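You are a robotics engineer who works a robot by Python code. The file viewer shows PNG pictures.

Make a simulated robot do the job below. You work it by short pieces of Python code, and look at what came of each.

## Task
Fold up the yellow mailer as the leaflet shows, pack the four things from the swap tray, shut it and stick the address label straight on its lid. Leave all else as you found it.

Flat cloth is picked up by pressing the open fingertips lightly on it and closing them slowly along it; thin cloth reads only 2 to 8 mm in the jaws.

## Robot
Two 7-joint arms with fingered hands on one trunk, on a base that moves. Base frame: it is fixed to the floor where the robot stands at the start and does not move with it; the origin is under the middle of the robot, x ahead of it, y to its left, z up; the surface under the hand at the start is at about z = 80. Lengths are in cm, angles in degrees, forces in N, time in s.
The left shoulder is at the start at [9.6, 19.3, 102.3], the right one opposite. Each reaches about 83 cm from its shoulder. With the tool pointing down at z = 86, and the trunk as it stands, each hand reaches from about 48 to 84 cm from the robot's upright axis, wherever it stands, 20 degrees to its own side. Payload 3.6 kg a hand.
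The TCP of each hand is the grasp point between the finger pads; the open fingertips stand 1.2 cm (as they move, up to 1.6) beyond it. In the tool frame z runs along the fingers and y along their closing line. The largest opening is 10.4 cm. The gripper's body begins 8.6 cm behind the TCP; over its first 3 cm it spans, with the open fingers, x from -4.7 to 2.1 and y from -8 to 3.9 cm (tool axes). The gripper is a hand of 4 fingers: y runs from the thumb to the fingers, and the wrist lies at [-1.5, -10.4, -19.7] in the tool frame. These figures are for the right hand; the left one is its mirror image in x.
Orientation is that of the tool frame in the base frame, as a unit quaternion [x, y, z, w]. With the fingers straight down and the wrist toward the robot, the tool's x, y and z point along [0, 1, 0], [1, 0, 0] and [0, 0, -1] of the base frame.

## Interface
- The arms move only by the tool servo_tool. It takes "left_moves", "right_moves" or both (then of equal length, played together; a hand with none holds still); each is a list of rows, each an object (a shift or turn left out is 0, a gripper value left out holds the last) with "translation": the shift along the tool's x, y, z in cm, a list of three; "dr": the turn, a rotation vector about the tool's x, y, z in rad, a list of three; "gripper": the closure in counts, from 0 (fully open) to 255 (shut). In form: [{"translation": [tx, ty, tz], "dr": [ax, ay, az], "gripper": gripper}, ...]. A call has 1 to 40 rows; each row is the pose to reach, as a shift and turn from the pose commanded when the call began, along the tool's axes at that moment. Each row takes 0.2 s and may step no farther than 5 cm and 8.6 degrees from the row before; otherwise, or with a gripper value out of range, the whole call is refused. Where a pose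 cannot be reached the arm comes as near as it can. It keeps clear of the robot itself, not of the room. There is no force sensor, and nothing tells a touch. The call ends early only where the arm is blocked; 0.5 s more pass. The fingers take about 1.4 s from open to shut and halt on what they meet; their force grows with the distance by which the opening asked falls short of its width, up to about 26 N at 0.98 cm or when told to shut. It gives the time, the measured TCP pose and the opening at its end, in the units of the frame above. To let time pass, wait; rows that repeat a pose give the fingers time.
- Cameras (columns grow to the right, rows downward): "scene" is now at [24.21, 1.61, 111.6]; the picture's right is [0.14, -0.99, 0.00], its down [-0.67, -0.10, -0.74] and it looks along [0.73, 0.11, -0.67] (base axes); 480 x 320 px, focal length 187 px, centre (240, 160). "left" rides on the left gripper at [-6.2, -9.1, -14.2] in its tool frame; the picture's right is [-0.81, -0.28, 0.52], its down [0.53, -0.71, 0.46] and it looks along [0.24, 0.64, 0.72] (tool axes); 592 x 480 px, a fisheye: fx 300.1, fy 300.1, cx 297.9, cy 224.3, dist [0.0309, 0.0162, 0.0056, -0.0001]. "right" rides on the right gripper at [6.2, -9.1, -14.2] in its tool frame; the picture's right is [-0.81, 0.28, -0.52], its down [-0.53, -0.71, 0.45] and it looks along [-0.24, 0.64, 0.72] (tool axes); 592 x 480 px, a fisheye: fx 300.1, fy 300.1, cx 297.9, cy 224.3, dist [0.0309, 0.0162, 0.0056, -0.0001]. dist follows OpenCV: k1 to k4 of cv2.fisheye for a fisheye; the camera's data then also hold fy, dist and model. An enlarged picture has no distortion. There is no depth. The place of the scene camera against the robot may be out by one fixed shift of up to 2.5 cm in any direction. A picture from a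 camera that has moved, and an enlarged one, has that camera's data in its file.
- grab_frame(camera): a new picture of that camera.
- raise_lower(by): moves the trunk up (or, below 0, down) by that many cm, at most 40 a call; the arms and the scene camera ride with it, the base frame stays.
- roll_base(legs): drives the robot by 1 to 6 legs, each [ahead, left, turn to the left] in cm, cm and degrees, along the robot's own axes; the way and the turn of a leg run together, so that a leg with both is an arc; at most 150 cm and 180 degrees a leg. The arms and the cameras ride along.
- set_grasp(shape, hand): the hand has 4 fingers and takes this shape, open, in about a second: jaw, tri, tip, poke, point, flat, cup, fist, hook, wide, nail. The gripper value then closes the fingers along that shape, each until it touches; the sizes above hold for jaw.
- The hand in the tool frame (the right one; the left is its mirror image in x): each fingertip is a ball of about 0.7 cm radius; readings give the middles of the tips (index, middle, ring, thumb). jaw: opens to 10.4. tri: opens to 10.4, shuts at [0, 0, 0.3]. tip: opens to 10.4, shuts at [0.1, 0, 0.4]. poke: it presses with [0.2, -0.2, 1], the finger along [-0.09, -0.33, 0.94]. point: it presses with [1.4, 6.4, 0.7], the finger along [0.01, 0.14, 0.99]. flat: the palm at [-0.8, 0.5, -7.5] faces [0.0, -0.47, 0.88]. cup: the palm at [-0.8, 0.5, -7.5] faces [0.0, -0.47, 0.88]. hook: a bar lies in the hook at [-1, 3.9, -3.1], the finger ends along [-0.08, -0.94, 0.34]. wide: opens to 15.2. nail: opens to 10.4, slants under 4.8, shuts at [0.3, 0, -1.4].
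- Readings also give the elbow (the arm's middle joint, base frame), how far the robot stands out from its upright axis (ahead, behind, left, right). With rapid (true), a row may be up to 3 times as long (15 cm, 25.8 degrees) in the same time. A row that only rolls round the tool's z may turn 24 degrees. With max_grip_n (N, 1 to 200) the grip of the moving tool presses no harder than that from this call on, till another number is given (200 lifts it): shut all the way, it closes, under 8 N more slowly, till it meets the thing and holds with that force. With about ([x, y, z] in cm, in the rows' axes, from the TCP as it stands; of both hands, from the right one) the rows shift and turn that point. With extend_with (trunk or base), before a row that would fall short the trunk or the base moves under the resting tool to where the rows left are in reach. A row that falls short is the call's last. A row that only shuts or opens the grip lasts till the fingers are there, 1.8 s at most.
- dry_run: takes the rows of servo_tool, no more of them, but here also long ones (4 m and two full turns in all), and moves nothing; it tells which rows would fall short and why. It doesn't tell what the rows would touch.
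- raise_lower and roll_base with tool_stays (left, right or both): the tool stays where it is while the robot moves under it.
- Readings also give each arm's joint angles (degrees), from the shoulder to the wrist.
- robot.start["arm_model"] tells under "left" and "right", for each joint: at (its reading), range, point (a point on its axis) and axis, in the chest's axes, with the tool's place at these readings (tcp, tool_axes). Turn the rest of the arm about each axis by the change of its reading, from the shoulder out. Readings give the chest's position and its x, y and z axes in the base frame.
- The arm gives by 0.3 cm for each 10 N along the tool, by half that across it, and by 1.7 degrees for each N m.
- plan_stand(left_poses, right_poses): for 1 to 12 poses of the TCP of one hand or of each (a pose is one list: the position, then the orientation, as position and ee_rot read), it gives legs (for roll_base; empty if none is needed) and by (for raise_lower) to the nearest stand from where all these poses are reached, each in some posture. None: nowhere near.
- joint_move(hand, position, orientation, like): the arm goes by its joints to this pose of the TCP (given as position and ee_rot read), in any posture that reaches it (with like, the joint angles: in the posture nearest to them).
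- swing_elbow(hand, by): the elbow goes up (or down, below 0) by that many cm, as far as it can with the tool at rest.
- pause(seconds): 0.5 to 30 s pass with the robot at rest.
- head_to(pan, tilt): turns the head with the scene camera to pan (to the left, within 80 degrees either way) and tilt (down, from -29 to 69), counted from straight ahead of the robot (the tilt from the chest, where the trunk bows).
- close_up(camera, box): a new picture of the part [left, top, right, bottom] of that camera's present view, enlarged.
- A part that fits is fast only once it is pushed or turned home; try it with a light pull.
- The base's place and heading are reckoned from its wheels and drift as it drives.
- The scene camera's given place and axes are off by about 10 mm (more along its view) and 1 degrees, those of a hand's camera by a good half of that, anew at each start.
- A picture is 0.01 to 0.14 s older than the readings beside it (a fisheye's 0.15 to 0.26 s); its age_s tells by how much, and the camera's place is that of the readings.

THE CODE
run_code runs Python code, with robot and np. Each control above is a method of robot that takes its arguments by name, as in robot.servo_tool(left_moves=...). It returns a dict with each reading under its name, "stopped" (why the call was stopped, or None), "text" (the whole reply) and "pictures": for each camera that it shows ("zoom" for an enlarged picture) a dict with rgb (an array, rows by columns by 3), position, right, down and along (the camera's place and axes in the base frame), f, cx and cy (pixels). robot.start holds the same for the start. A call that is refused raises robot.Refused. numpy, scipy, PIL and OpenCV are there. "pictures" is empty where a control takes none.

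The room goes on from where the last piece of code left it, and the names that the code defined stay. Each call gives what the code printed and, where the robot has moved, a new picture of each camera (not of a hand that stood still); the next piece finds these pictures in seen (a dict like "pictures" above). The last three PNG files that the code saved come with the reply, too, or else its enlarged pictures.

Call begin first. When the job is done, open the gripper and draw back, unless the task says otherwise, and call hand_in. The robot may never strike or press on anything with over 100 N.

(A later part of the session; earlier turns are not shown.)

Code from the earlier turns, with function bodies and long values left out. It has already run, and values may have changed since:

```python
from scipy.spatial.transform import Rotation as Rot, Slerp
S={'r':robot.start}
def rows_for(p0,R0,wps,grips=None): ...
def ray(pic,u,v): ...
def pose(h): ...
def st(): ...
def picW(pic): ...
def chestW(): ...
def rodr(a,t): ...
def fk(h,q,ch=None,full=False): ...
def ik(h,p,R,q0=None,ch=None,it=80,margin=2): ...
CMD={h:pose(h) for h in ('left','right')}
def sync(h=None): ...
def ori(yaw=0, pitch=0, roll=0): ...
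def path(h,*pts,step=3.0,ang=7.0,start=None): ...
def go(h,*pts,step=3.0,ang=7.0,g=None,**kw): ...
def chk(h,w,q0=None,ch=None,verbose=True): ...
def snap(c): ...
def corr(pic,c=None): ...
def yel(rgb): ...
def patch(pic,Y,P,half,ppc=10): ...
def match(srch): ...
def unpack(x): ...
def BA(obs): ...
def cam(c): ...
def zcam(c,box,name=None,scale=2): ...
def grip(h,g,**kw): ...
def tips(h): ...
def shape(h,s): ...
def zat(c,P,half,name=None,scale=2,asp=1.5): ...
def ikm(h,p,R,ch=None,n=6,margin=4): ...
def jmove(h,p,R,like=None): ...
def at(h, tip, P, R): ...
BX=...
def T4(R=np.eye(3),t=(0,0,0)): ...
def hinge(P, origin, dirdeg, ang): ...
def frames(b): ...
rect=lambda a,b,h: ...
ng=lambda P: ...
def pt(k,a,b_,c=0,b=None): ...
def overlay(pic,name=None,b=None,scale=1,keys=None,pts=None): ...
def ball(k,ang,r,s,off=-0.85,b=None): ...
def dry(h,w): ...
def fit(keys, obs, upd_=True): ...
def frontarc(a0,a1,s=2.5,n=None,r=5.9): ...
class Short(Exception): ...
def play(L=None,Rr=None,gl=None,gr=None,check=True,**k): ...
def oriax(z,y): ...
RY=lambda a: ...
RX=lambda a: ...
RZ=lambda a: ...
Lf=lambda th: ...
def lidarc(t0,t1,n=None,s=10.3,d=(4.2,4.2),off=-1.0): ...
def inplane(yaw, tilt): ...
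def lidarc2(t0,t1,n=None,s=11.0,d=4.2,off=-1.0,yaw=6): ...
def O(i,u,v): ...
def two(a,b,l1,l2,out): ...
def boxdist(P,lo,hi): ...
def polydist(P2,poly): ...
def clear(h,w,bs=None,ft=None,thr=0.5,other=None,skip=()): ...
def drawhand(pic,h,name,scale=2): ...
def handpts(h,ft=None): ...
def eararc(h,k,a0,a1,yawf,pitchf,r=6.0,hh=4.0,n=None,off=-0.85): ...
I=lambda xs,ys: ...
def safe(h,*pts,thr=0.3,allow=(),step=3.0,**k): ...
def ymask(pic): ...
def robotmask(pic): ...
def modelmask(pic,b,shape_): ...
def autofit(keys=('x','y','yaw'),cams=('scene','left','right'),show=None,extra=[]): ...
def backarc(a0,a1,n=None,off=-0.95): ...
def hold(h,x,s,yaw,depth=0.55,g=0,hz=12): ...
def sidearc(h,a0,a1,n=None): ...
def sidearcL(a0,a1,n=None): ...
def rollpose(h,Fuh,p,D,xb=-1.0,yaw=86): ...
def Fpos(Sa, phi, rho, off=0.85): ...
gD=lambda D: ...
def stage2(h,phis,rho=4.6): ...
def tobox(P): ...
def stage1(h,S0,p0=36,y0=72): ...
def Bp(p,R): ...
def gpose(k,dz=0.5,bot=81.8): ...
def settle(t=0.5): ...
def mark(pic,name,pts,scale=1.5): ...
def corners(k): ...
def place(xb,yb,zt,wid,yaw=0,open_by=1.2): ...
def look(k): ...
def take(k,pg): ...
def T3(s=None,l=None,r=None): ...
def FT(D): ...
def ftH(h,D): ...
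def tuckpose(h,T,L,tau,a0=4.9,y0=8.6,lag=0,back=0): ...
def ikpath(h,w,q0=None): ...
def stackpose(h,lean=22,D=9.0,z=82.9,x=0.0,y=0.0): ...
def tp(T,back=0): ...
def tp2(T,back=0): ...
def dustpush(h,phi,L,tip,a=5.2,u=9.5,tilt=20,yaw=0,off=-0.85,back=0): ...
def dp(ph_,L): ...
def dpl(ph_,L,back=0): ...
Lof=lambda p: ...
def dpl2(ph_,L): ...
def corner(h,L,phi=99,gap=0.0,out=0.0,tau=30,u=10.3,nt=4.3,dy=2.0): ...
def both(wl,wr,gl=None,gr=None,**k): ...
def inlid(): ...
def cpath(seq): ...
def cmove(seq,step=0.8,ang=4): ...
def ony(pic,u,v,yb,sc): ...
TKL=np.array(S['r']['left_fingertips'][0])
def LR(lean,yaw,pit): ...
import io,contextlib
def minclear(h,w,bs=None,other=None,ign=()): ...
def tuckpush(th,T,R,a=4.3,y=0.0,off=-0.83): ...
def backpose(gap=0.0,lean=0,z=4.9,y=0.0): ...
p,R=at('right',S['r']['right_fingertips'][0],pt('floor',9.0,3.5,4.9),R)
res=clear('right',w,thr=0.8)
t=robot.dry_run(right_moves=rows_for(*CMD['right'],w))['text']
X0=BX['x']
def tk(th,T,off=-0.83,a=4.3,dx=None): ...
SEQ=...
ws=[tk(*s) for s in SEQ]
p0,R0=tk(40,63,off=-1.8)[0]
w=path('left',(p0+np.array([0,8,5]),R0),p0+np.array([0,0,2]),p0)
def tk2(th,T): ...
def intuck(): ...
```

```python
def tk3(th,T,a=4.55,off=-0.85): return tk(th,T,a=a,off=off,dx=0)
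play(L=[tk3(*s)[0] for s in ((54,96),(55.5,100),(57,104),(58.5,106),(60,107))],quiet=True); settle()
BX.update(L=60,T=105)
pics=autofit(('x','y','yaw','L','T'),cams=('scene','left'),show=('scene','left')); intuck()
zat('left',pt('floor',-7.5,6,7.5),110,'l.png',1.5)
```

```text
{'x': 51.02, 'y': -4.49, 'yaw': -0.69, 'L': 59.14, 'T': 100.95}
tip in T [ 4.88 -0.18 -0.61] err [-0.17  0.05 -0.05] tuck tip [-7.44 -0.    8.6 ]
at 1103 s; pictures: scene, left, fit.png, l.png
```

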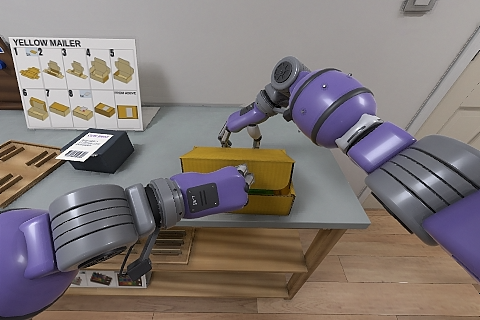

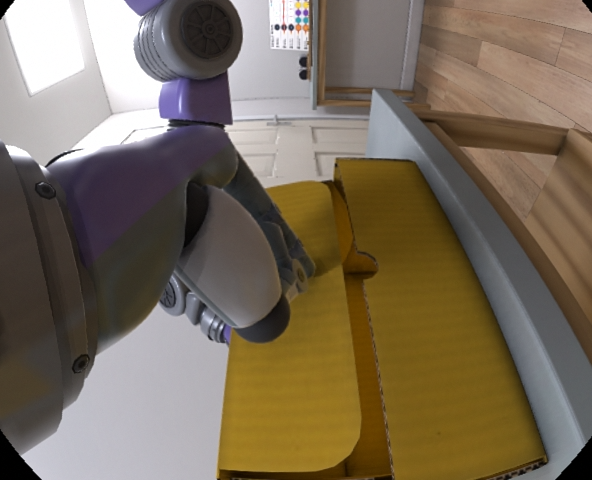

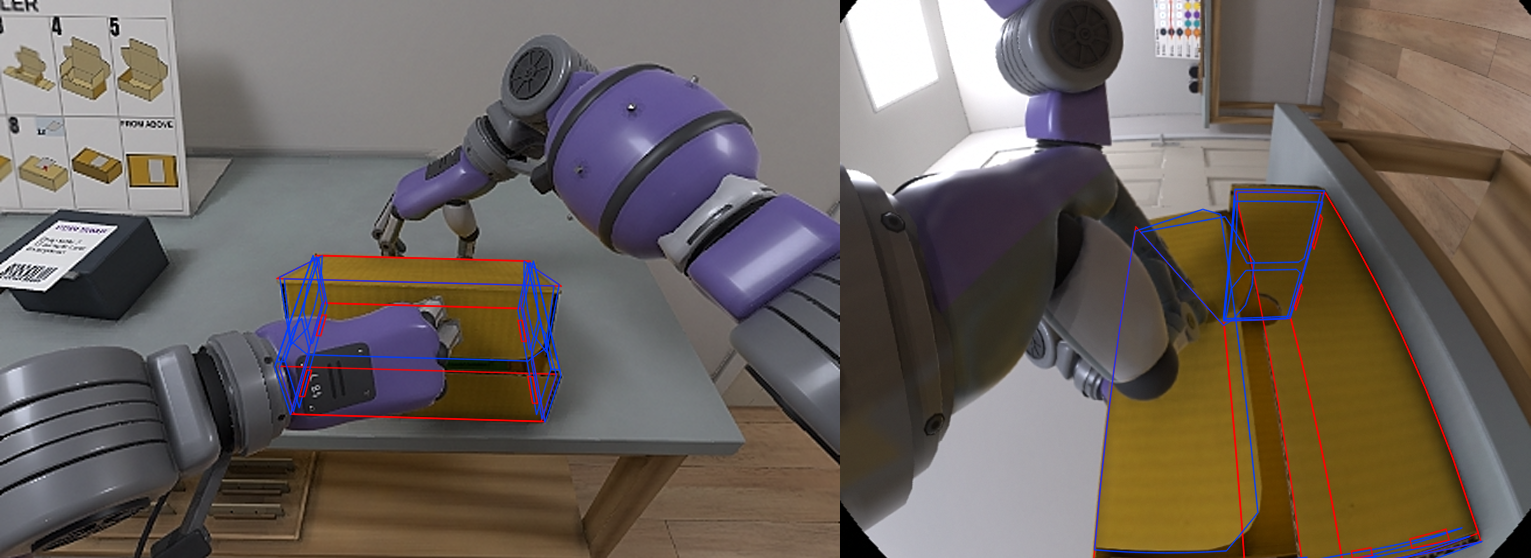

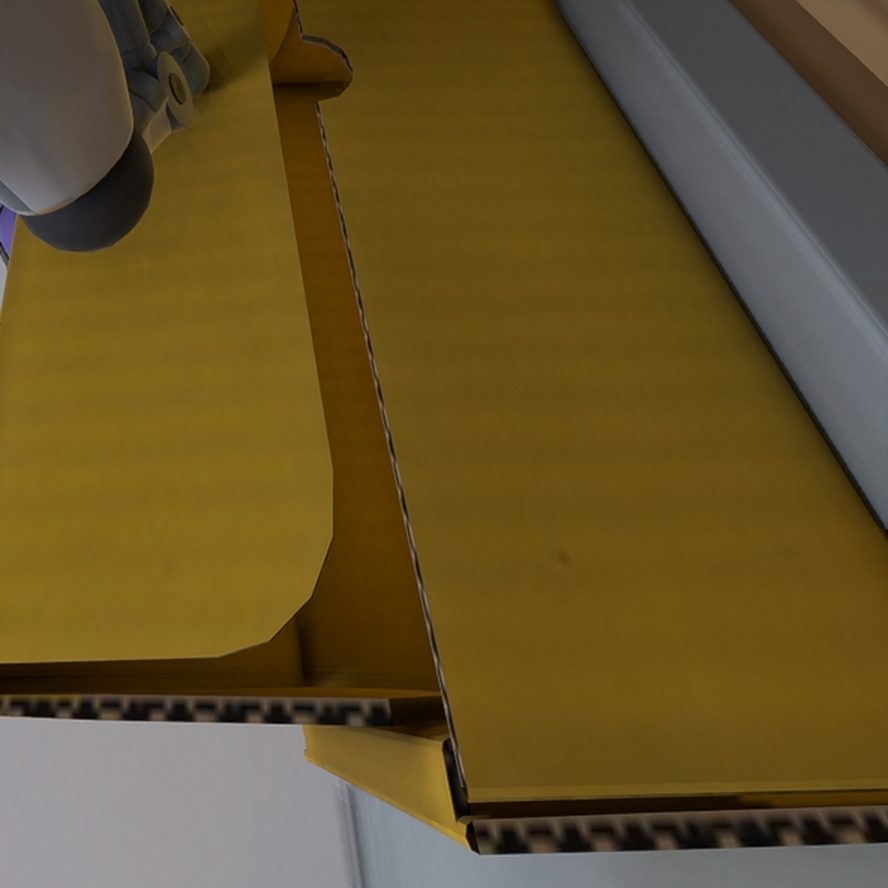

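```python
ZS=zat('scene',pt('floor',-7.5,-8,8),18,'s.png',2); ZL=zat('left',pt('floor',-7.5,-3,7.5),60,'l.png',1.5)
```

```text
at 1103 s; pictures: s.png, l.png
```

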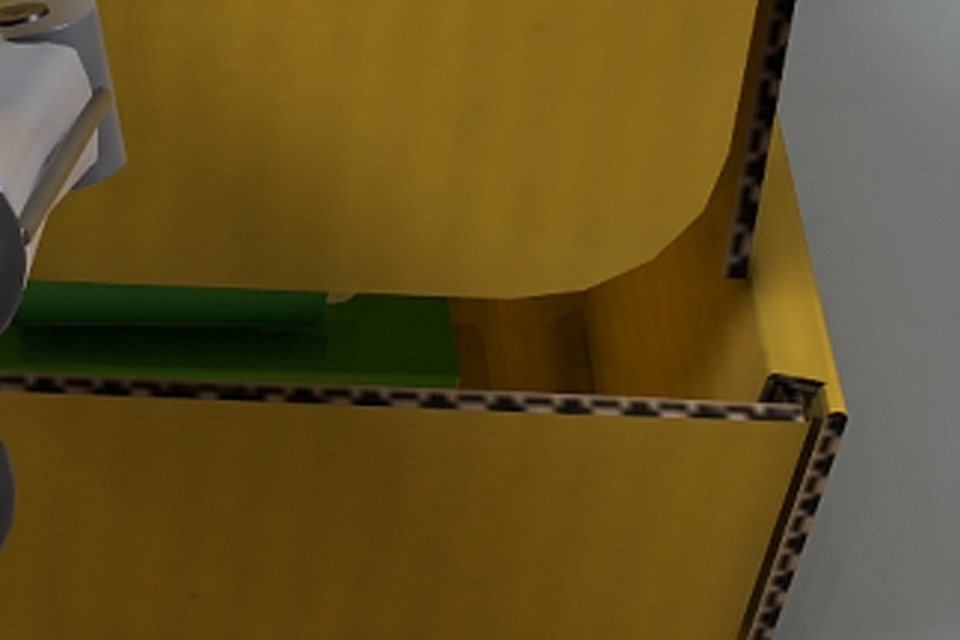

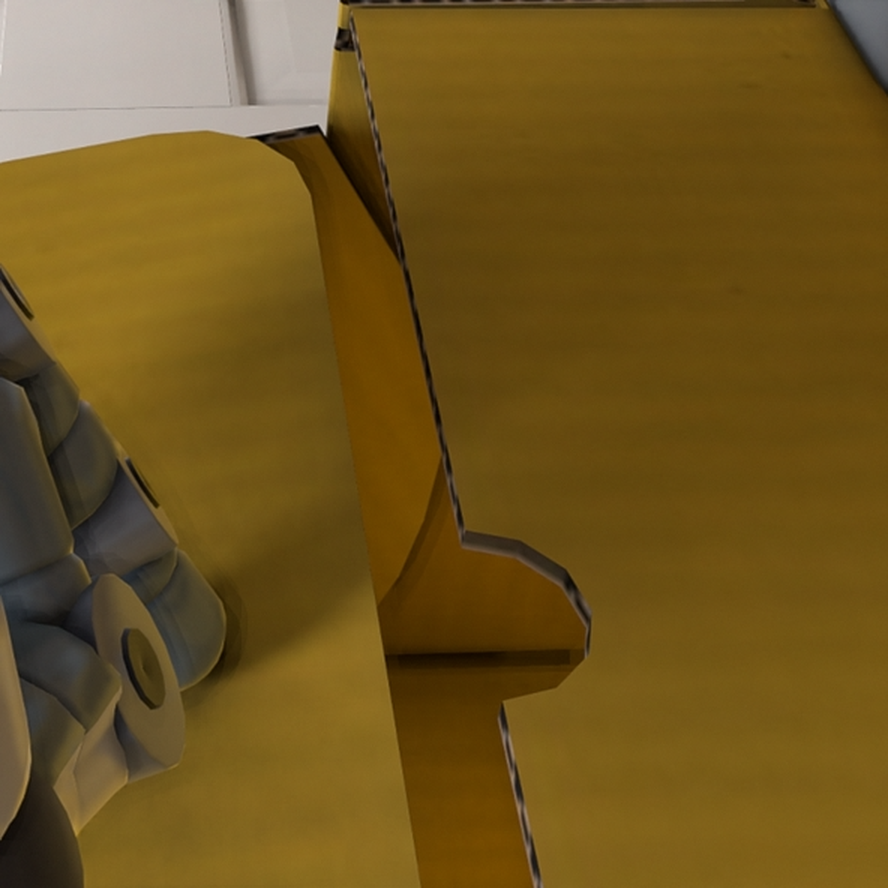

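```python
def plane(pic,a,b,sc):
    o,d1=ray(pic,a[0]/sc,a[1]/sc); _,d2=ray(pic,b[0]/sc,b[1]/sc); return o,d1,d2
def edge_at(yb,sl,ss):
    o,d1,d2=plane(ZL,*sl,1.5); n=np.cross(d1,d2)
    os_,e1,e2=plane(ZS,*ss,2); out=[]
    for e in (e1,e2): out.append(tobox(os_+e*((o-os_)@n)/(e@n)))
    return np.round(out,2)
tipE=edge_at(0,((314,210),(420,886)),((60,281),(480,297))); wallE=edge_at(0,((349,20),(529,886)),((60,375),(700,399)))
print(tipE,wallE,'offset',(tipE.mean(0)-wallE.mean(0))[[0,2]])
```

```text
[[-7.1  -3.12  8.26]
 [-7.16 -7.95  8.25]] [[ -7.8   -3.15   7.41]
 [ -7.87 -10.53   7.39]] offset [0.71 0.85]
at 1103 s; pictures: none, as the robot has not moved
```

```python
p0,R0=CMD['left']; tip0=p0+R0.apply(TKL); Hh=pt('L',0,0); ax=frames(BX)['floor'][:3,1]
def swing(d,out=0): 
    P=Hh+Rot.from_rotvec(-ax*np.radians(d)).apply(tip0-Hh)-out*frames(BX)['floor'][:3,0]; return at('left',TKL,P,R0)
ws=[swing(d,o) for d,o in ((1.5,0),(3,0),(4.5,0.05),(6,0.1),(7.5,0.2))]
print([np.round(tobox(p+R.apply(TKL)),2).tolist() for p,R in ws])
play(L=ws,quiet=True); settle()
BX.update(L=67,T=101)
pics=autofit(('x','y','yaw','L','T'),cams=('scene','left')); intuck()
ZS=zat('scene',pt('floor',-7.5,-6,8),22,'s.png',1.6); ZL=zat('left',pt('floor',-7.5,2,7.5),110,'l.png',1.5)
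```

```text
[[-7.21, -0.05, 10.12], [-7.28, -0.05, 9.73], [-7.39, -0.05, 9.33], [-7.49, -0.05, 8.94], [-7.63, -0.05, 8.54]]
{'x': 51.03, 'y': -4.48, 'yaw': -0.46, 'L': 58.64, 'T': 107.58}
tip in T [ 6.78 -0.07 -1.05] err [-0.05 -0.03  0.06] tuck tip [-6.68 -0.    8.5 ]
at 1105 s; pictures: scene, left, s.png, l.png
```

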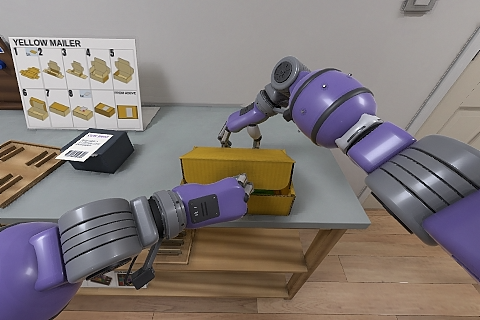

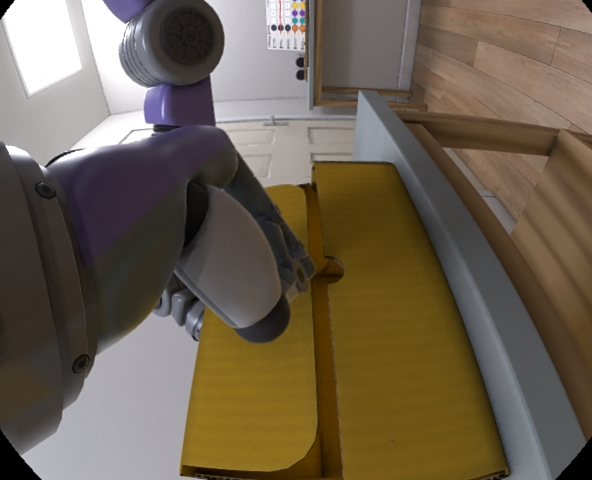

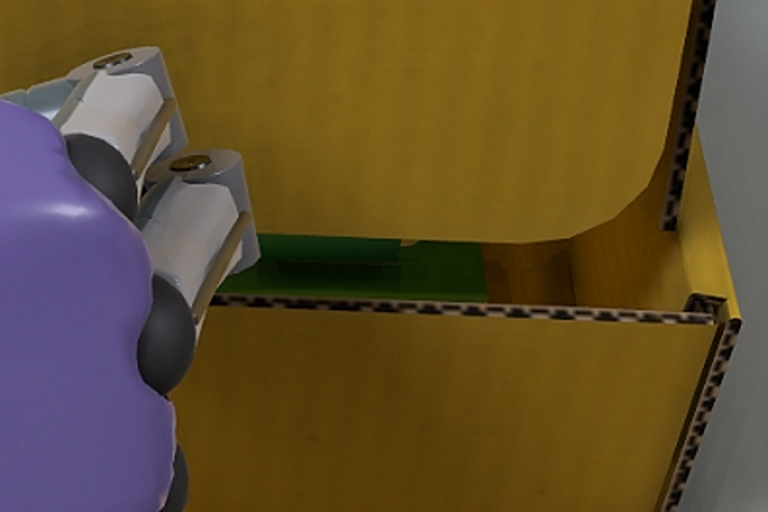

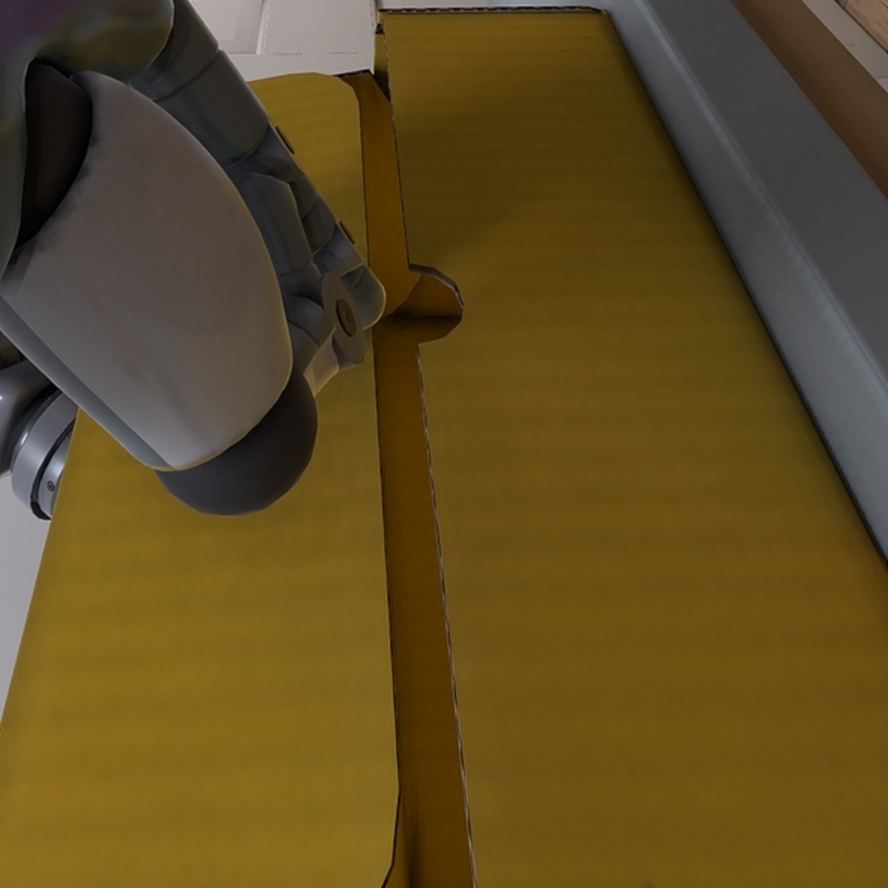

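```python
p0,R0=CMD['left']
go('left',p0+np.array([0,0,1.0]),p0+np.array([-1.5,0,2.5]),p0+np.array([-3.5,1,5]),p0+np.array([-4,3,9]),step=1.0,quiet=True); settle(1.0)
BX.update(L=50,T=73)
pics=autofit(('x','y','yaw','L','T'),cams=('scene','left'),show=('scene','left'))
def clamp(th,tau,yb=-4.0,u=6.0,zf=4.9,gap=0.0,lift=0.0):
    b=dict(BX); b.update(L=th-(b['B']-90)); M=frames(b)['floor'][:3,:3]
    Tm=pt('L',u,yb,-0.83-lift,b); Fp=pt('floor',7.83+0.72+gap,yb,zf)
    y=Fp-Tm; D=np.linalg.norm(y); y/=D; ey=M[:,1]; d0=np.cross(ey,y); t=np.radians(tau)
    R=oriax(np.cos(t)*d0+np.sin(t)*ey,y)
    return at('right',[0,0,0.33],(Tm+Fp)/2,R),b,D
for tau in (25,40,55,70):
  for yb in (-3,-7):
    ws=[clamp(th,tau,yb,zf=z) for th,z in ((50,5.8),(60,5.0),(72,4.0))]
    o=ikpath('right',[x[0] for x in ws],S['r']['right_joint angles'])
    with contextlib.redirect_stdout(io.StringIO()): res=clear('right',[x[0] for x in ws],[x[1] for x in ws],ft=ftH('right',ws[1][2]),thr=0.6)
    print(tau,yb,[round(x[2],1) for x in ws],max(round(x[1],1) for x in o),np.round(o[1][0]),{f'{a}/{b}':v[0] for (a,b),v in res.items()})
```

```text
DRY: left hand would fall short: row 10, 11, 12, 13 (row 10: joint 4 at its end (1 is at the shoulder); short by 0.9 cm and 0.0 degrees; the last pose is in reach with the trunk moved by 5.0 cm; with extend_with the robot looks for a place from which the rows are in reach)
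left fingertips at the last pose, as now bent (base frame): [[40.4, -14.0, 97.7], [36.6, -13.4, 101.1], [36.6, -12.7, 102.7], [36.4, -14.0, 99.6]]
Traceback (most recent call last):
  File "code201", line 2, in <module>
    go('left',p0+np.array([0,0,1.0]),p0+np.array([-1.5,0,2.5]),p0+np.array([-3.5,1,5]),p0+np.array([-4,3,9]),step=1.0,quiet=True); settle(1.0)
    ~~^^^^^^^^^^^^^^^^^^^^^^^^^^^^^^^^^^^^^^^^^^^^^^^^^^^^^^^^^^^^^^^^^^^^^^^^^^^^^^^^^^^^^^^^^^^^^^^^^^^^^^^^^^^^^^^^^^^^^^^^^^^
  File "code9", line 44, in go
    return play(L=w,gl=g,**kw) if h=='left' else play(Rr=w,gr=g,**kw)
           ~~~~^^^^^^^^^^^^^^^
  File "code36", line 11, in play
    print('DRY:',t[:600]); raise Short('dry run failed, nothing moved')
                           ^^^^^^^^^^^^^^^^^^^^^^^^^^^^^^^^^^^^^^^^^^^^
Short: dry run failed, nothing moved
at 1105 s; pictures: scene
```

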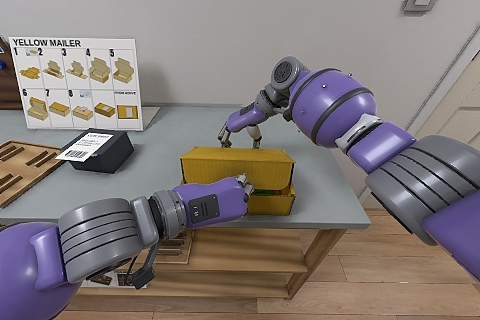

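```python
w=path('left',tk3(58,105,a=6.0,off=-0.9)[0],tk3(56,96,a=5.5)[0],tk3(53,85,a=5.2)[0],tk3(50,74,a=5.0,off=-1.0)[0],tk3(46,68,a=4.6,off=-2.0)[0],step=0.9)
play(L=w,quiet=True); settle(1.0)
BX.update(L=50,T=73)
pics=autofit(('x','y','yaw','L','T'),cams=('scene','left'),show=('scene','left')); intuck()
def clamp(th,tau,yb=-4.0,u=6.0,zf=4.9,gap=0.0,lift=0.0):
    b=dict(BX); b.update(L=th-(b['B']-90)); M=frames(b)['floor'][:3,:3]
    Tm=pt('L',u,yb,-0.83-lift,b); Fp=pt('floor',7.83+0.72+gap,yb,zf)
    y=Fp-Tm; D=np.linalg.norm(y); y/=D; ey=M[:,1]; d0=np.cross(ey,y); t=np.radians(tau)
    R=oriax(np.cos(t)*d0+np.sin(t)*ey,y)
    return at('right',[0,0,0.33],(Tm+Fp)/2,R),b,D
for tau in (25,40,55,70):
  for yb in (-3,-7):
    ws=[clamp(th,tau,yb,zf=z) for th,z in ((50,5.8),(60,5.0),(72,4.0))]
    o=ikpath('right',[x[0] for x in ws],S['r']['right_joint angles'])
    with contextlib.redirect_stdout(io.StringIO()): res=clear('right',[x[0] for x in ws],[x[1] for x in ws],ft=ftH('right',ws[1][2]),thr=0.6)
    print(tau,yb,[round(x[2],1) for x in ws],max(round(x[1],1) for x in o),np.round(o[1][0]),{f'{a}/{b}':v[0] for (a,b),v in res.items()})
```

```text
{'x': 50.87, 'y': -4.62, 'yaw': -1.23, 'L': 47.59, 'T': 78.24}
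tip in T [ 3.35 -0.18 -3.02] err [ 0.08 -0.02  0.13] tuck tip [-8.82  0.   13.41]
25 -3 [np.float64(7.7), np.float64(8.2), np.float64(8.6)] 0.3 [108.   7. -51.  31.  72. -96.  38.] {'B/index': 0.0, 'B/middle': -0.5, 'B/ring': -0.7, 'L/thumb': -0.1}
25 -7 [np.float64(7.7), np.float64(8.2), np.float64(8.6)] 0.1 [107.  12. -50.  35.  73. -97.  36.] {'B/index': 0.0, 'B/middle': -0.5, 'B/ring': -0.7, 'L/thumb': -0.1}
40 -3 [np.float64(7.7), np.float64(8.2), np.float64(8.6)] 0.0 [ 98.  16. -45.  50.  77. -90.  52.] {'B/index': 0.1, 'B/middle': -0.6, 'B/ring': -0.7, 'L/thumb': -0.1}
40 -7 [np.float64(7.7), np.float64(8.2), np.float64(8.6)] 0.0 [ 98.  20. -44.  50.  79. -92.  49.] {'B/index': 0.1, 'B/middle': -0.6, 'B/ring': -0.7, 'L/thumb': -0.1}
55 -3 [np.float64(7.7), np.float64(8.2), np.float64(8.6)] 0.0 [ 89.  23. -40.  63.  81. -82.  62.] {'B/index': 0.2, 'B/middle': -0.8, 'B/ring': -0.8, 'L/thumb': -0.1, 'B/palm': -0.5, 'eBR/palm': -0.5, 'L/ring': 0.5, 'L/palm': -0.2, 'DR/palm': -0.1, 'SR/palm': -0.6, 'PR/palm': -0.2, 'eBR/ring': 0.3, 'SR/ring': 0.5, 'IR/palm': 0.1}
55 -7 [np.float64(7.7), np.float64(8.2), np.float64(8.6)] 0.0 [ 88.  26. -39.  62.  84. -84.  59.] {'B/index': 0.2, 'B/middle': -0.8, 'B/ring': -0.8, 'eBR/ring': 0.3, 'L/thumb': -0.1, 'SR/ring': 0.4, 'IR/ring': 0.5}
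70 -3 [np.float64(7.7), np.float64(8.2), np.float64(8.6)] 0.0 [ 79.  27. -35.  73.  84. -71.  71.] {'B/middle': -0.8, 'B/ring': -0.9, 'B/palm': -1.2, 'eBR/ring': -0.6, 'eBR/palm': -1.1, 'L/ring': -0.0, 'L/thumb': -0.1, 'L/palm': -0.8, 'DR/ring': 0.0, 'DR/palm': -0.6, 'SR/ring': -0.2, 'SR/palm': -1.4, 'PR/ring': 0.1, 'PR/palm': -1.1, 'IR/ring': -0.7, 'IR/palm': -0.7, 'B/index': 0.3}
70 -7 [np.float64(7.7), np.float64(8.2), np.float64(8.6)] 0.0 [ 79.  31. -33.  72.  88. -73.  67.] {'B/middle': -0.8, 'B/ring': -0.8, 'eBR/ring': -0.2, 'L/thumb': -0.1, 'SR/ring': -0.3, 'IR/ring': 0.1, 'B/index': 0.3}
at 1109 s; pictures: scene, left, fit.png
```

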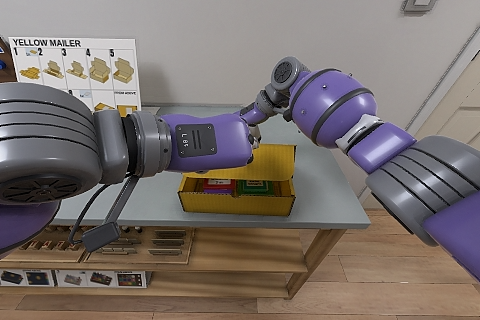

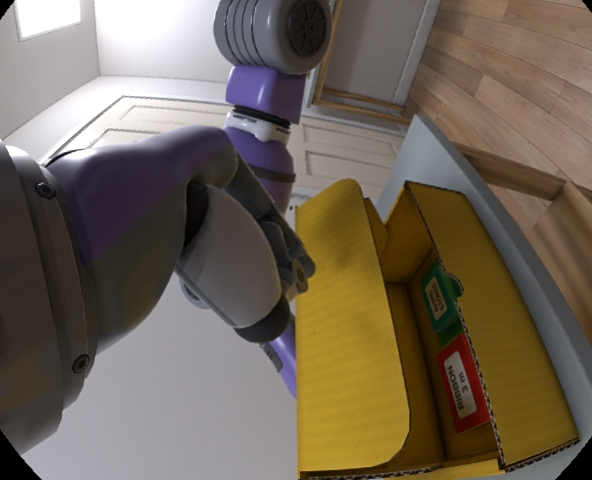

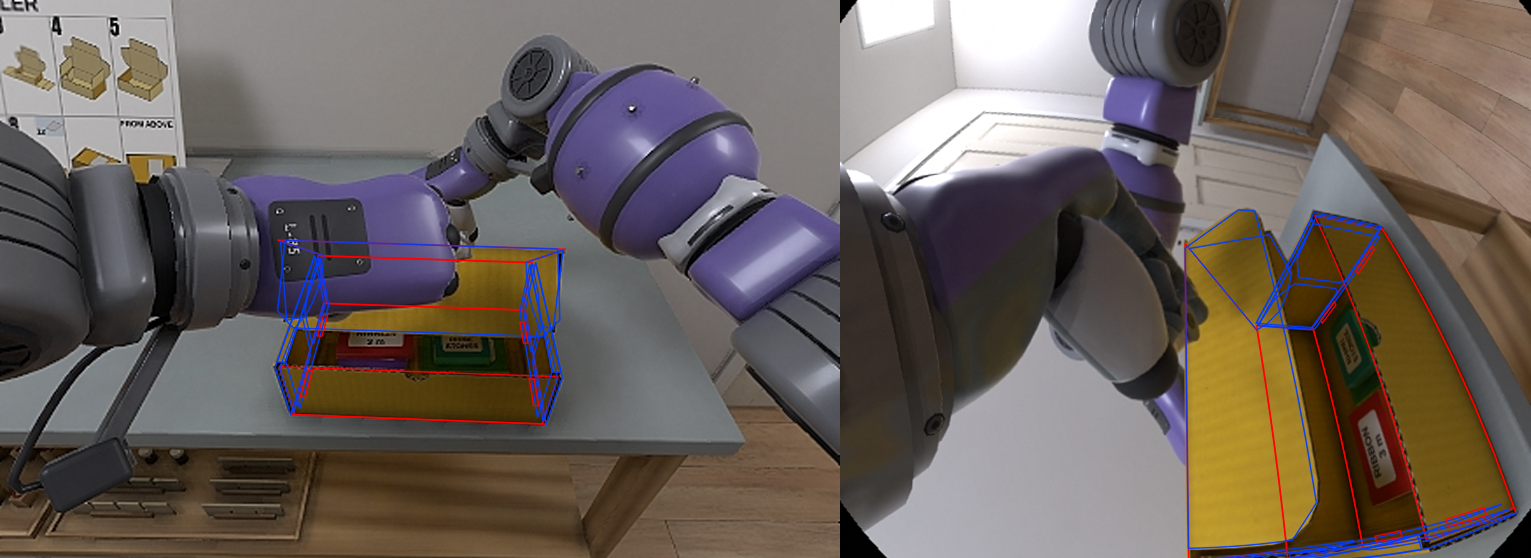

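```python
def cl(th,lift=0.0,gap=0.9): return clamp(th,50,-3.0,u=6.2,zf=np.interp(th,[46,60,72],[6.0,5.2,4.3]),gap=gap,lift=lift)
(p,R),b,D=cl(47.6,lift=0.7,gap=1.3)
pr,Rr_=CMD['right']
w=path('right',pr+np.array([0.5,-1,5]),(p+np.array([0.5,-2.5,4]),R),p,step=2)
res=clear('right',w,ft=ftH('right',D),thr=0.8); print(D,robot.dry_run(right_moves=rows_for(*CMD['right'],w))['text'][:300])
ws=[cl(th) for th in (48,54,60,66,72)]; clear('right',[x[0] for x in ws],[x[1] for x in ws],ft=ftH('right',ws[2][2]),thr=0.8); print([round(x[2],2) for x in ws])
assert min([v[0] for v in res.values()]+[9])>0.0
play(Rr=w,gr=gD(D),quiet=True); settle(); st(); print(np.round([tobox(t) for t in tips('right')],2).tolist())
pics=autofit(('x','y','yaw','L','T'),cams=('scene','left','right'),show=('scene','right'))
```

```text
right 24 rows; near: {'B/index': (0.2, 0), 'B/thumb': (-0.0, 0), 'L/index': (0.2, 0), 'L/thumb': (-0.0, 0), 'B/ring': (-0.1, 23), 'L/ring': (0.3, 21), 'B/middle': (0.7, 23)}
8.773120073723009 every row is in reach
right fingertips at the last pose, as now bent (base frame): [[62.2, -13.5, 87.0], [61.5, -14.8, 86.2], [61.2, -16.3, 85.5], [57.6, -15.2, 92.2]]
right 5 rows; near: {'B/middle': (0.2, 4), 'B/ring': (-0.3, 4), 'L/thumb': (-0.1, 3), 'B/palm': (0.6, 4), 'eBR/palm': (0.7, 4), 'L/palm': (0.6, 4), 'DR/palm': (0.8, 4), 'SR/palm': (0.6, 4)}
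[np.float64(8.45), np.float64(8.71), np.float64(8.92), np.float64(9.15), np.float64(9.32)]
Traceback (most recent call last):
  File "code203", line 7, in <module>
    assert min([v[0] for v in res.values()]+[9])>0.0
           ^^^^^^^^^^^^^^^^^^^^^^^^^^^^^^^^^^^^^^^^^
AssertionError
at 1109 s; pictures: scene
```

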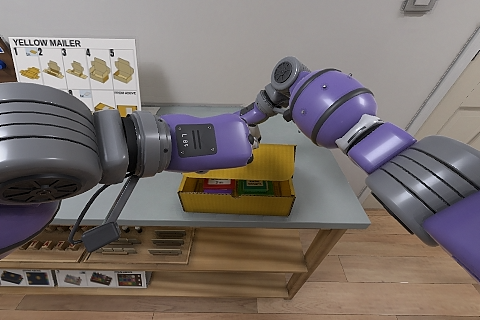

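```python
def cl(th,lift=0.0,gap=0.0):
    g=1.2
    for _ in range(6):
        (p,R),b,D=clamp(th,50,-3.0,u=6.2,zf=np.interp(th,[46,60,72],[6.0,5.3,4.6]),gap=g,lift=lift)
        g+=8.55+gap-tobox(p+R.apply(ftH('right',D)[2]))[0]
    return (p,R),b,D
(p,R),b,D=cl(47.6,lift=0.7,gap=0.5)
w=path('right',pr+np.array([0.6,0,0]),pr+np.array([0.7,-1,5]),(p+np.array([0.5,-2.5,4]),R),p,step=2)
res=clear('right',w,ft=ftH('right',D),thr=0.8); print(D,robot.dry_run(right_moves=rows_for(*CMD['right'],w))['text'][:300])
ws=[cl(th) for th in (48,54,60,66,72)]; clear('right',[x[0] for x in ws],[x[1] for x in ws],ft=ftH('right',ws[2][2]),thr=0.8); print([round(x[2],2) for x in ws])
assert min([v[0] for v in res.values()]+[9])>0.0
play(Rr=w,gr=gD(D),quiet=True); settle(); st(); print(np.round([tobox(t) for t in tips('right')],2).tolist())
pics=autofit(('x','y','yaw','L','T'),cams=('scene','left','right'),show=('scene','right'))
```

```text
right 25 rows; near: {'B/index': (0.5, 0), 'B/thumb': (-0.0, 0), 'L/index': (0.5, 0), 'L/thumb': (-0.0, 0), 'B/ring': (0.5, 24)}
9.130044444149618 every row is in reach
right fingertips at the last pose, as now bent (base frame): [[62.6, -13.3, 87.1], [61.9, -14.7, 86.3], [61.6, -16.1, 85.6], [57.7, -15.2, 92.1]]
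right 5 rows; near: {'B/ring': (-0.1, 4), 'L/thumb': (-0.1, 4), 'B/middle': (0.5, 4), 'B/palm': (0.7, 4), 'SR/palm': (0.8, 4)}
[np.float64(8.72), np.float64(8.92), np.float64(9.06), np.float64(9.19), np.float64(9.27)]
Traceback (most recent call last):
  File "code204", line 11, in <module>
    assert min([v[0] for v in res.values()]+[9])>0.0
           ^^^^^^^^^^^^^^^^^^^^^^^^^^^^^^^^^^^^^^^^^
AssertionError
at 1109 s; pictures: scene
```

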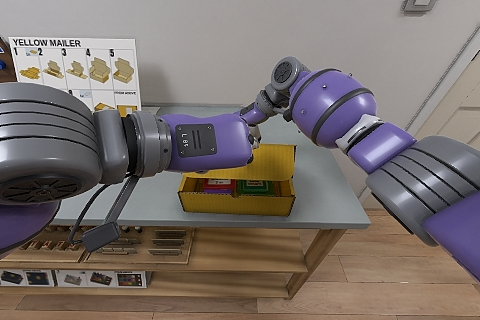

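```python
g0=gD(7.0); gs=[int(np.interp(i,[4,12],[g0,gD(D)])) for i in range(len(w))]
play(Rr=w,gr=gs,quiet=True); settle(); st(); print(np.round([tobox(t) for t in tips('right')],2).tolist())
pics=autofit(('x','y','yaw','L','T'),cams=('scene','left','right'),show=('scene','right'))
```

```text
left [42.96 -4.42 98.3 ] y [-0.04 -0.96  0.27] z [ 0.72 -0.21 -0.66] w 0.0 poke J [78.7, 42.4, -48.5, 136.6, 45.5, -54.8, -21.2] elb [22.42 34.86 96.91]
right [58.06 -7.91 89.66] y [ 0.68 -0.01 -0.73] z [-0.45  0.78 -0.44] w 7.87 jaw J [95.6, 18.5, -41.3, 52.3, 80.2, -86.2, 56.7] elb [ 31.42 -31.07 101.03]
t 1114.9 base [-0.91, -29.26, 17.3] trunk [-35.4, 18.3] chest [  1.25  -3.93 113.25]
[[10.49, -2.35, 6.32], [9.52, -3.51, 5.53], [8.85, -4.81, 4.69], [3.91, -2.93, 12.82]]
{'x': 50.87, 'y': -4.63, 'yaw': -1.23, 'L': 47.64, 'T': 78.23}
at 1115 s; pictures: scene, right, fit.png
```

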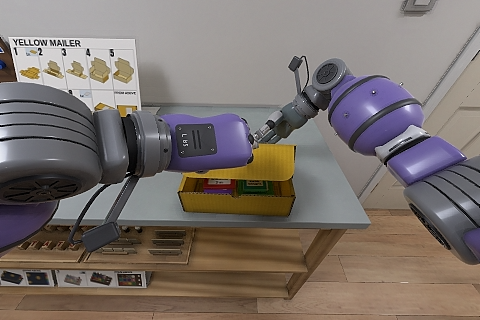

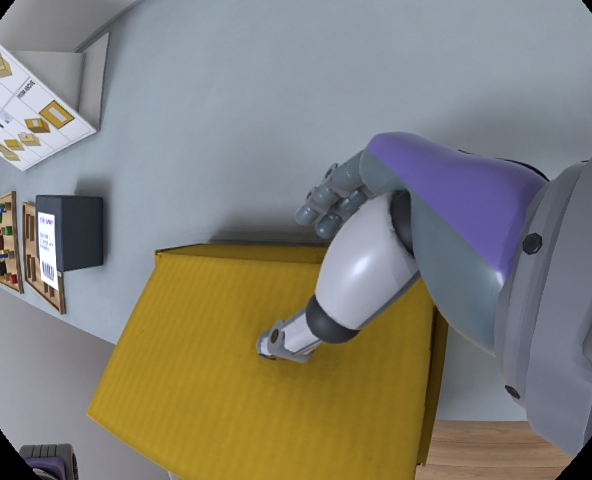

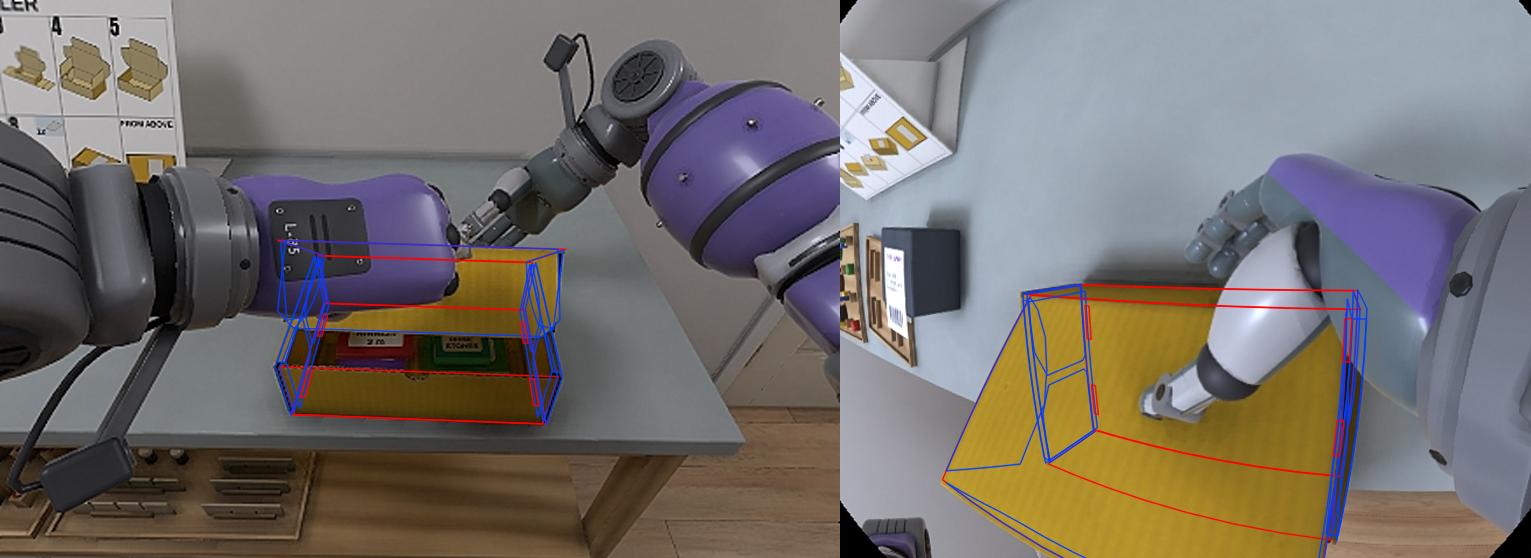

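```python
def tk4(th,T,a=4.1,off=-0.85,y=-4.0,dx=0.0):
    R=LR(np.interp(th+T,[100,175],[42,56]),-80,12)
    (p,R),b=tuckpush(th,T,R,a=a,off=off,y=y); return (p+np.array([dx,0,0]),R),b
go('left',tk4(47.6,78,off=-2.0)[0],tk4(47.6,78,off=-1.1)[0],step=1.5,quiet=True)
def duo(seq,gap=0.25):
    wl=[tk4(th,T,dx=gap*min(1,max(0,(T-78)/8)))[0] for th,T in seq]; ws=[cl(th) for th,T in seq]
    wr=[(x[0][0]+np.array([gap,0,0]),x[0][1]) for x in ws]
    both(wl,wr,None,[gD(x[2]) for x in ws],quiet=True); settle()
duo([(47.6,79),(48.5,83),(50,87),(51.5,91),(53,95),(54.5,98),(56,101),(57.5,103),(59,104),(60,104.5)])
BX.update(L=60,T=103)
pics=autofit(('x','y','yaw','L','T'),cams=('scene','left','right'),show=('scene','left')); intuck()
print(np.round((np.linalg.inv(frames(BX)['L'])@np.r_[tips('right')[3],1])[:3],2), np.round(tobox(tips('right')[2]),2), np.round(pose('right')[0]-CMD['right'][0],2))
ZS=zat('scene',pt('floor',-7.5,-9,8),18,'s.png',2); ZL=zat('left',pt('floor',-7.5,-6,7.5),60,'l.png',1.5)
```

```text
{'x': 51.28, 'y': -4.55, 'yaw': -0.53, 'L': 60.13, 'T': 102.58}
tip in T [ 4.2  -4.13 -1.06] err [-0.16 -0.06 -0.1 ] tuck tip [-7.28 -0.    8.28]
[ 6.43 -3.13 -0.85] [ 8.36 -5.19  3.81] [-0.04 -0.02  0.02]
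at 1119 s; pictures: scene, right, left, fit.png, s.png, l.png
```

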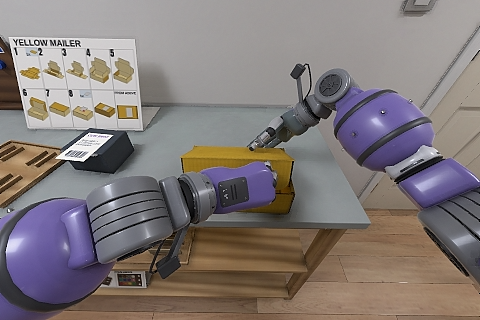

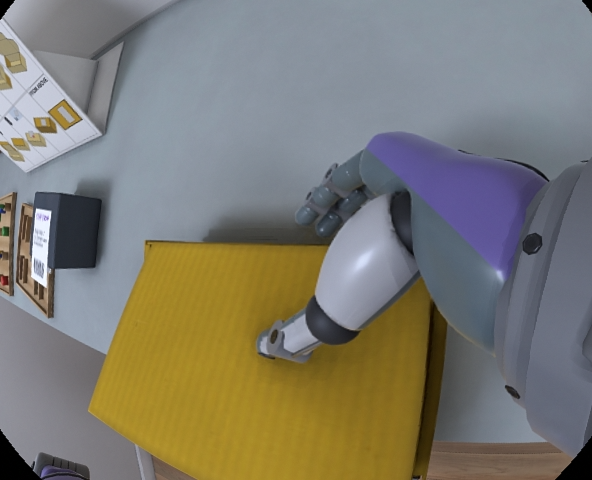

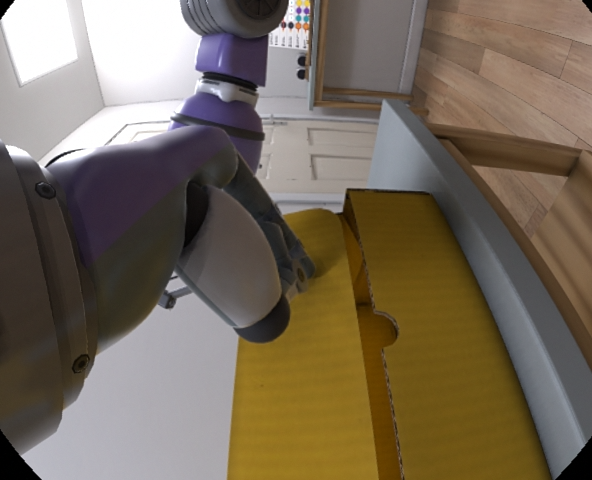

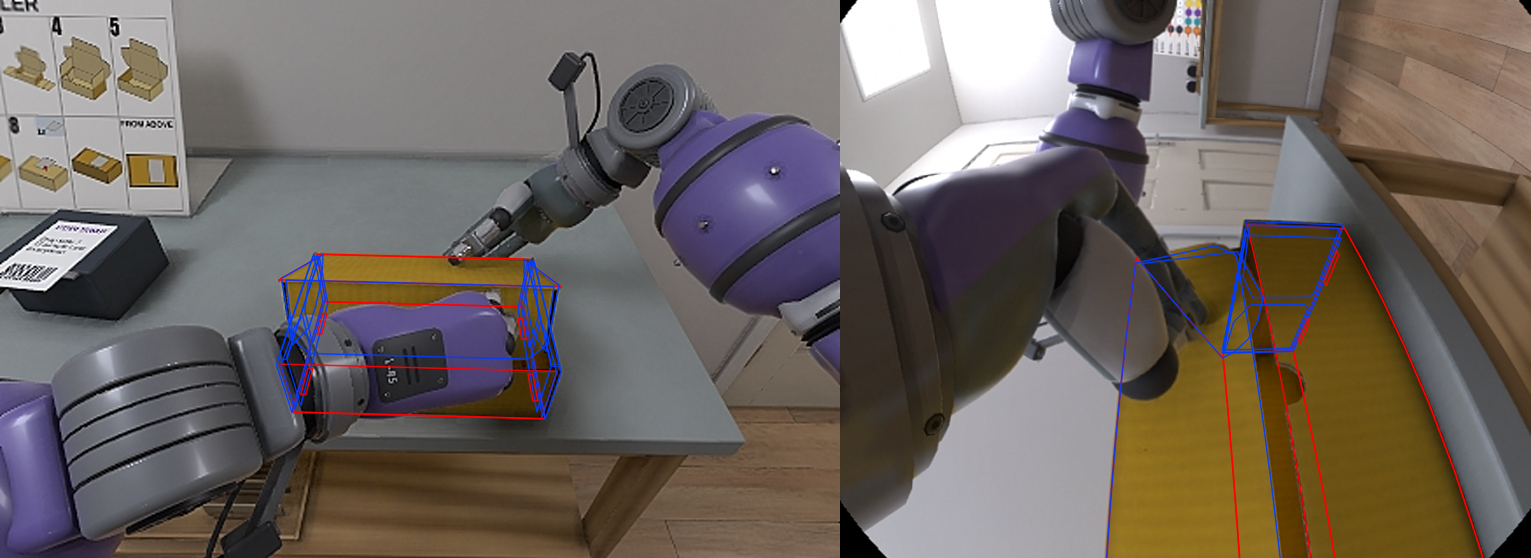

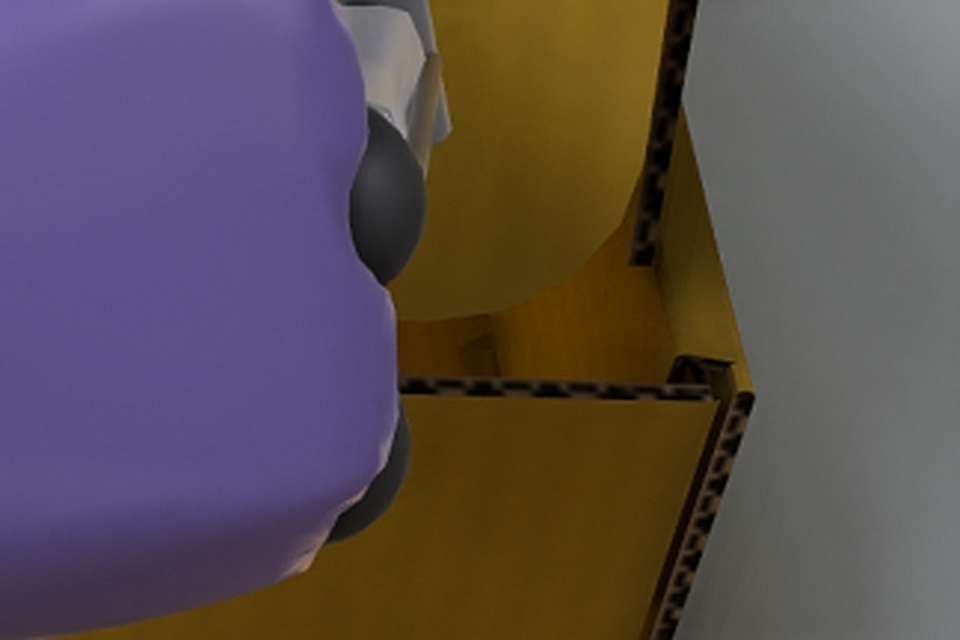

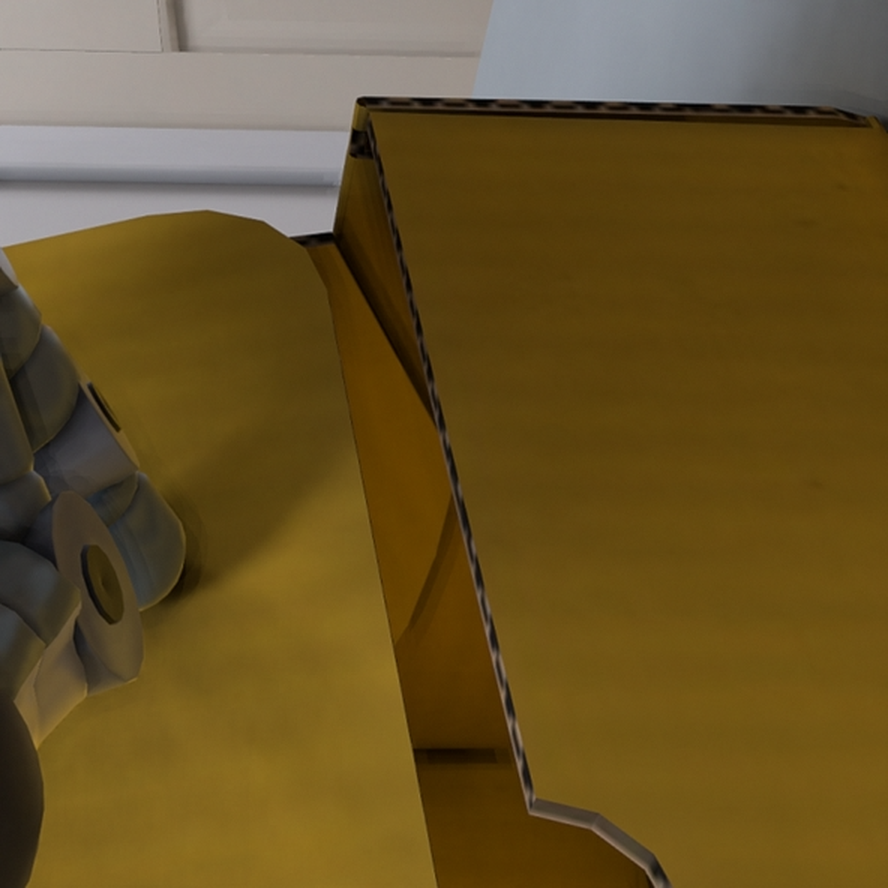

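```python
tipE=edge_at(0,((329,300),(438,886)),((402,320),(430,321))); wallE=edge_at(0,((368,130),(526,800)),((402,377),(660,383)))
print(tipE,wallE,'offset',(tipE.mean(0)-wallE.mean(0))[[0,2]])
```

```text
[[-7.51 -8.    8.23]
 [-7.51 -8.32  8.23]] [[ -7.56  -8.13   7.25]
 [ -7.53 -11.15   7.23]] offset [0.04 0.99]
at 1119 s; pictures: none, as the robot has not moved
```

```python
p0,R0=CMD['left']; ex=frames(BX)['floor'][:3,0]
play(L=[(p0+ex*d,R0) for d in (0.15,0.3,0.38)],quiet=True); settle()
ZS=zat('scene',pt('floor',-7.5,-9,8),18,'s0.png',1.6)
p0,R0=CMD['left']; tip0=p0+R0.apply(TKL); Hh=pt('L',0,0); ax=frames(BX)['floor'][:3,1]
def swing(d,out=0):
    P=Hh+Rot.from_rotvec(-ax*np.radians(d)).apply(tip0-Hh)-out*ex; return at('left',TKL,P,R0)
r0=cl(60)[0]; dr=CMD['right'][0]-r0[0]; print(dr)
ds=(1.5,3,4.5,6,7.5)
ws=[cl(60+d) for d in ds]
both([swing(d,o) for d,o in zip(ds,(0,0,0,0.05,0.1))],[(x[0][0]+dr,x[0][1]) for x in ws],None,[gD(x[2]) for x in ws],quiet=True); settle()
BX.update(L=67,T=102)
pics=autofit(('x','y','yaw','L','T'),cams=('scene','left','right')); intuck()
print(np.round((np.linalg.inv(frames(BX)['L'])@np.r_[tips('right')[3],1])[:3],2), np.round(tobox(tips('right')[2]),2), np.round(pose('right')[0]-CMD['right'][0],2))
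ZS=zat('scene',pt('floor',-7.5,-9,8),18,'s.png',1.6); ZL=zat('left',pt('floor',-7.5,-1,7.5),110,'l.png',1.5)
```

```text
[-0.2  -0.16  0.  ]
{'x': 51.34, 'y': -4.61, 'yaw': -0.09, 'L': 66.59, 'T': 104.11}
tip in T [ 4.24 -4.02 -0.91] err [-0.06 -0.07 -0.  ] tuck tip [-7.12  0.    6.55]
[ 6.64 -3.03 -0.74] [ 8.08 -5.33  3.29] [-0.2  -0.07  0.13]
at 1123 s; pictures: scene, right, left, s0.png, s.png, l.png
```

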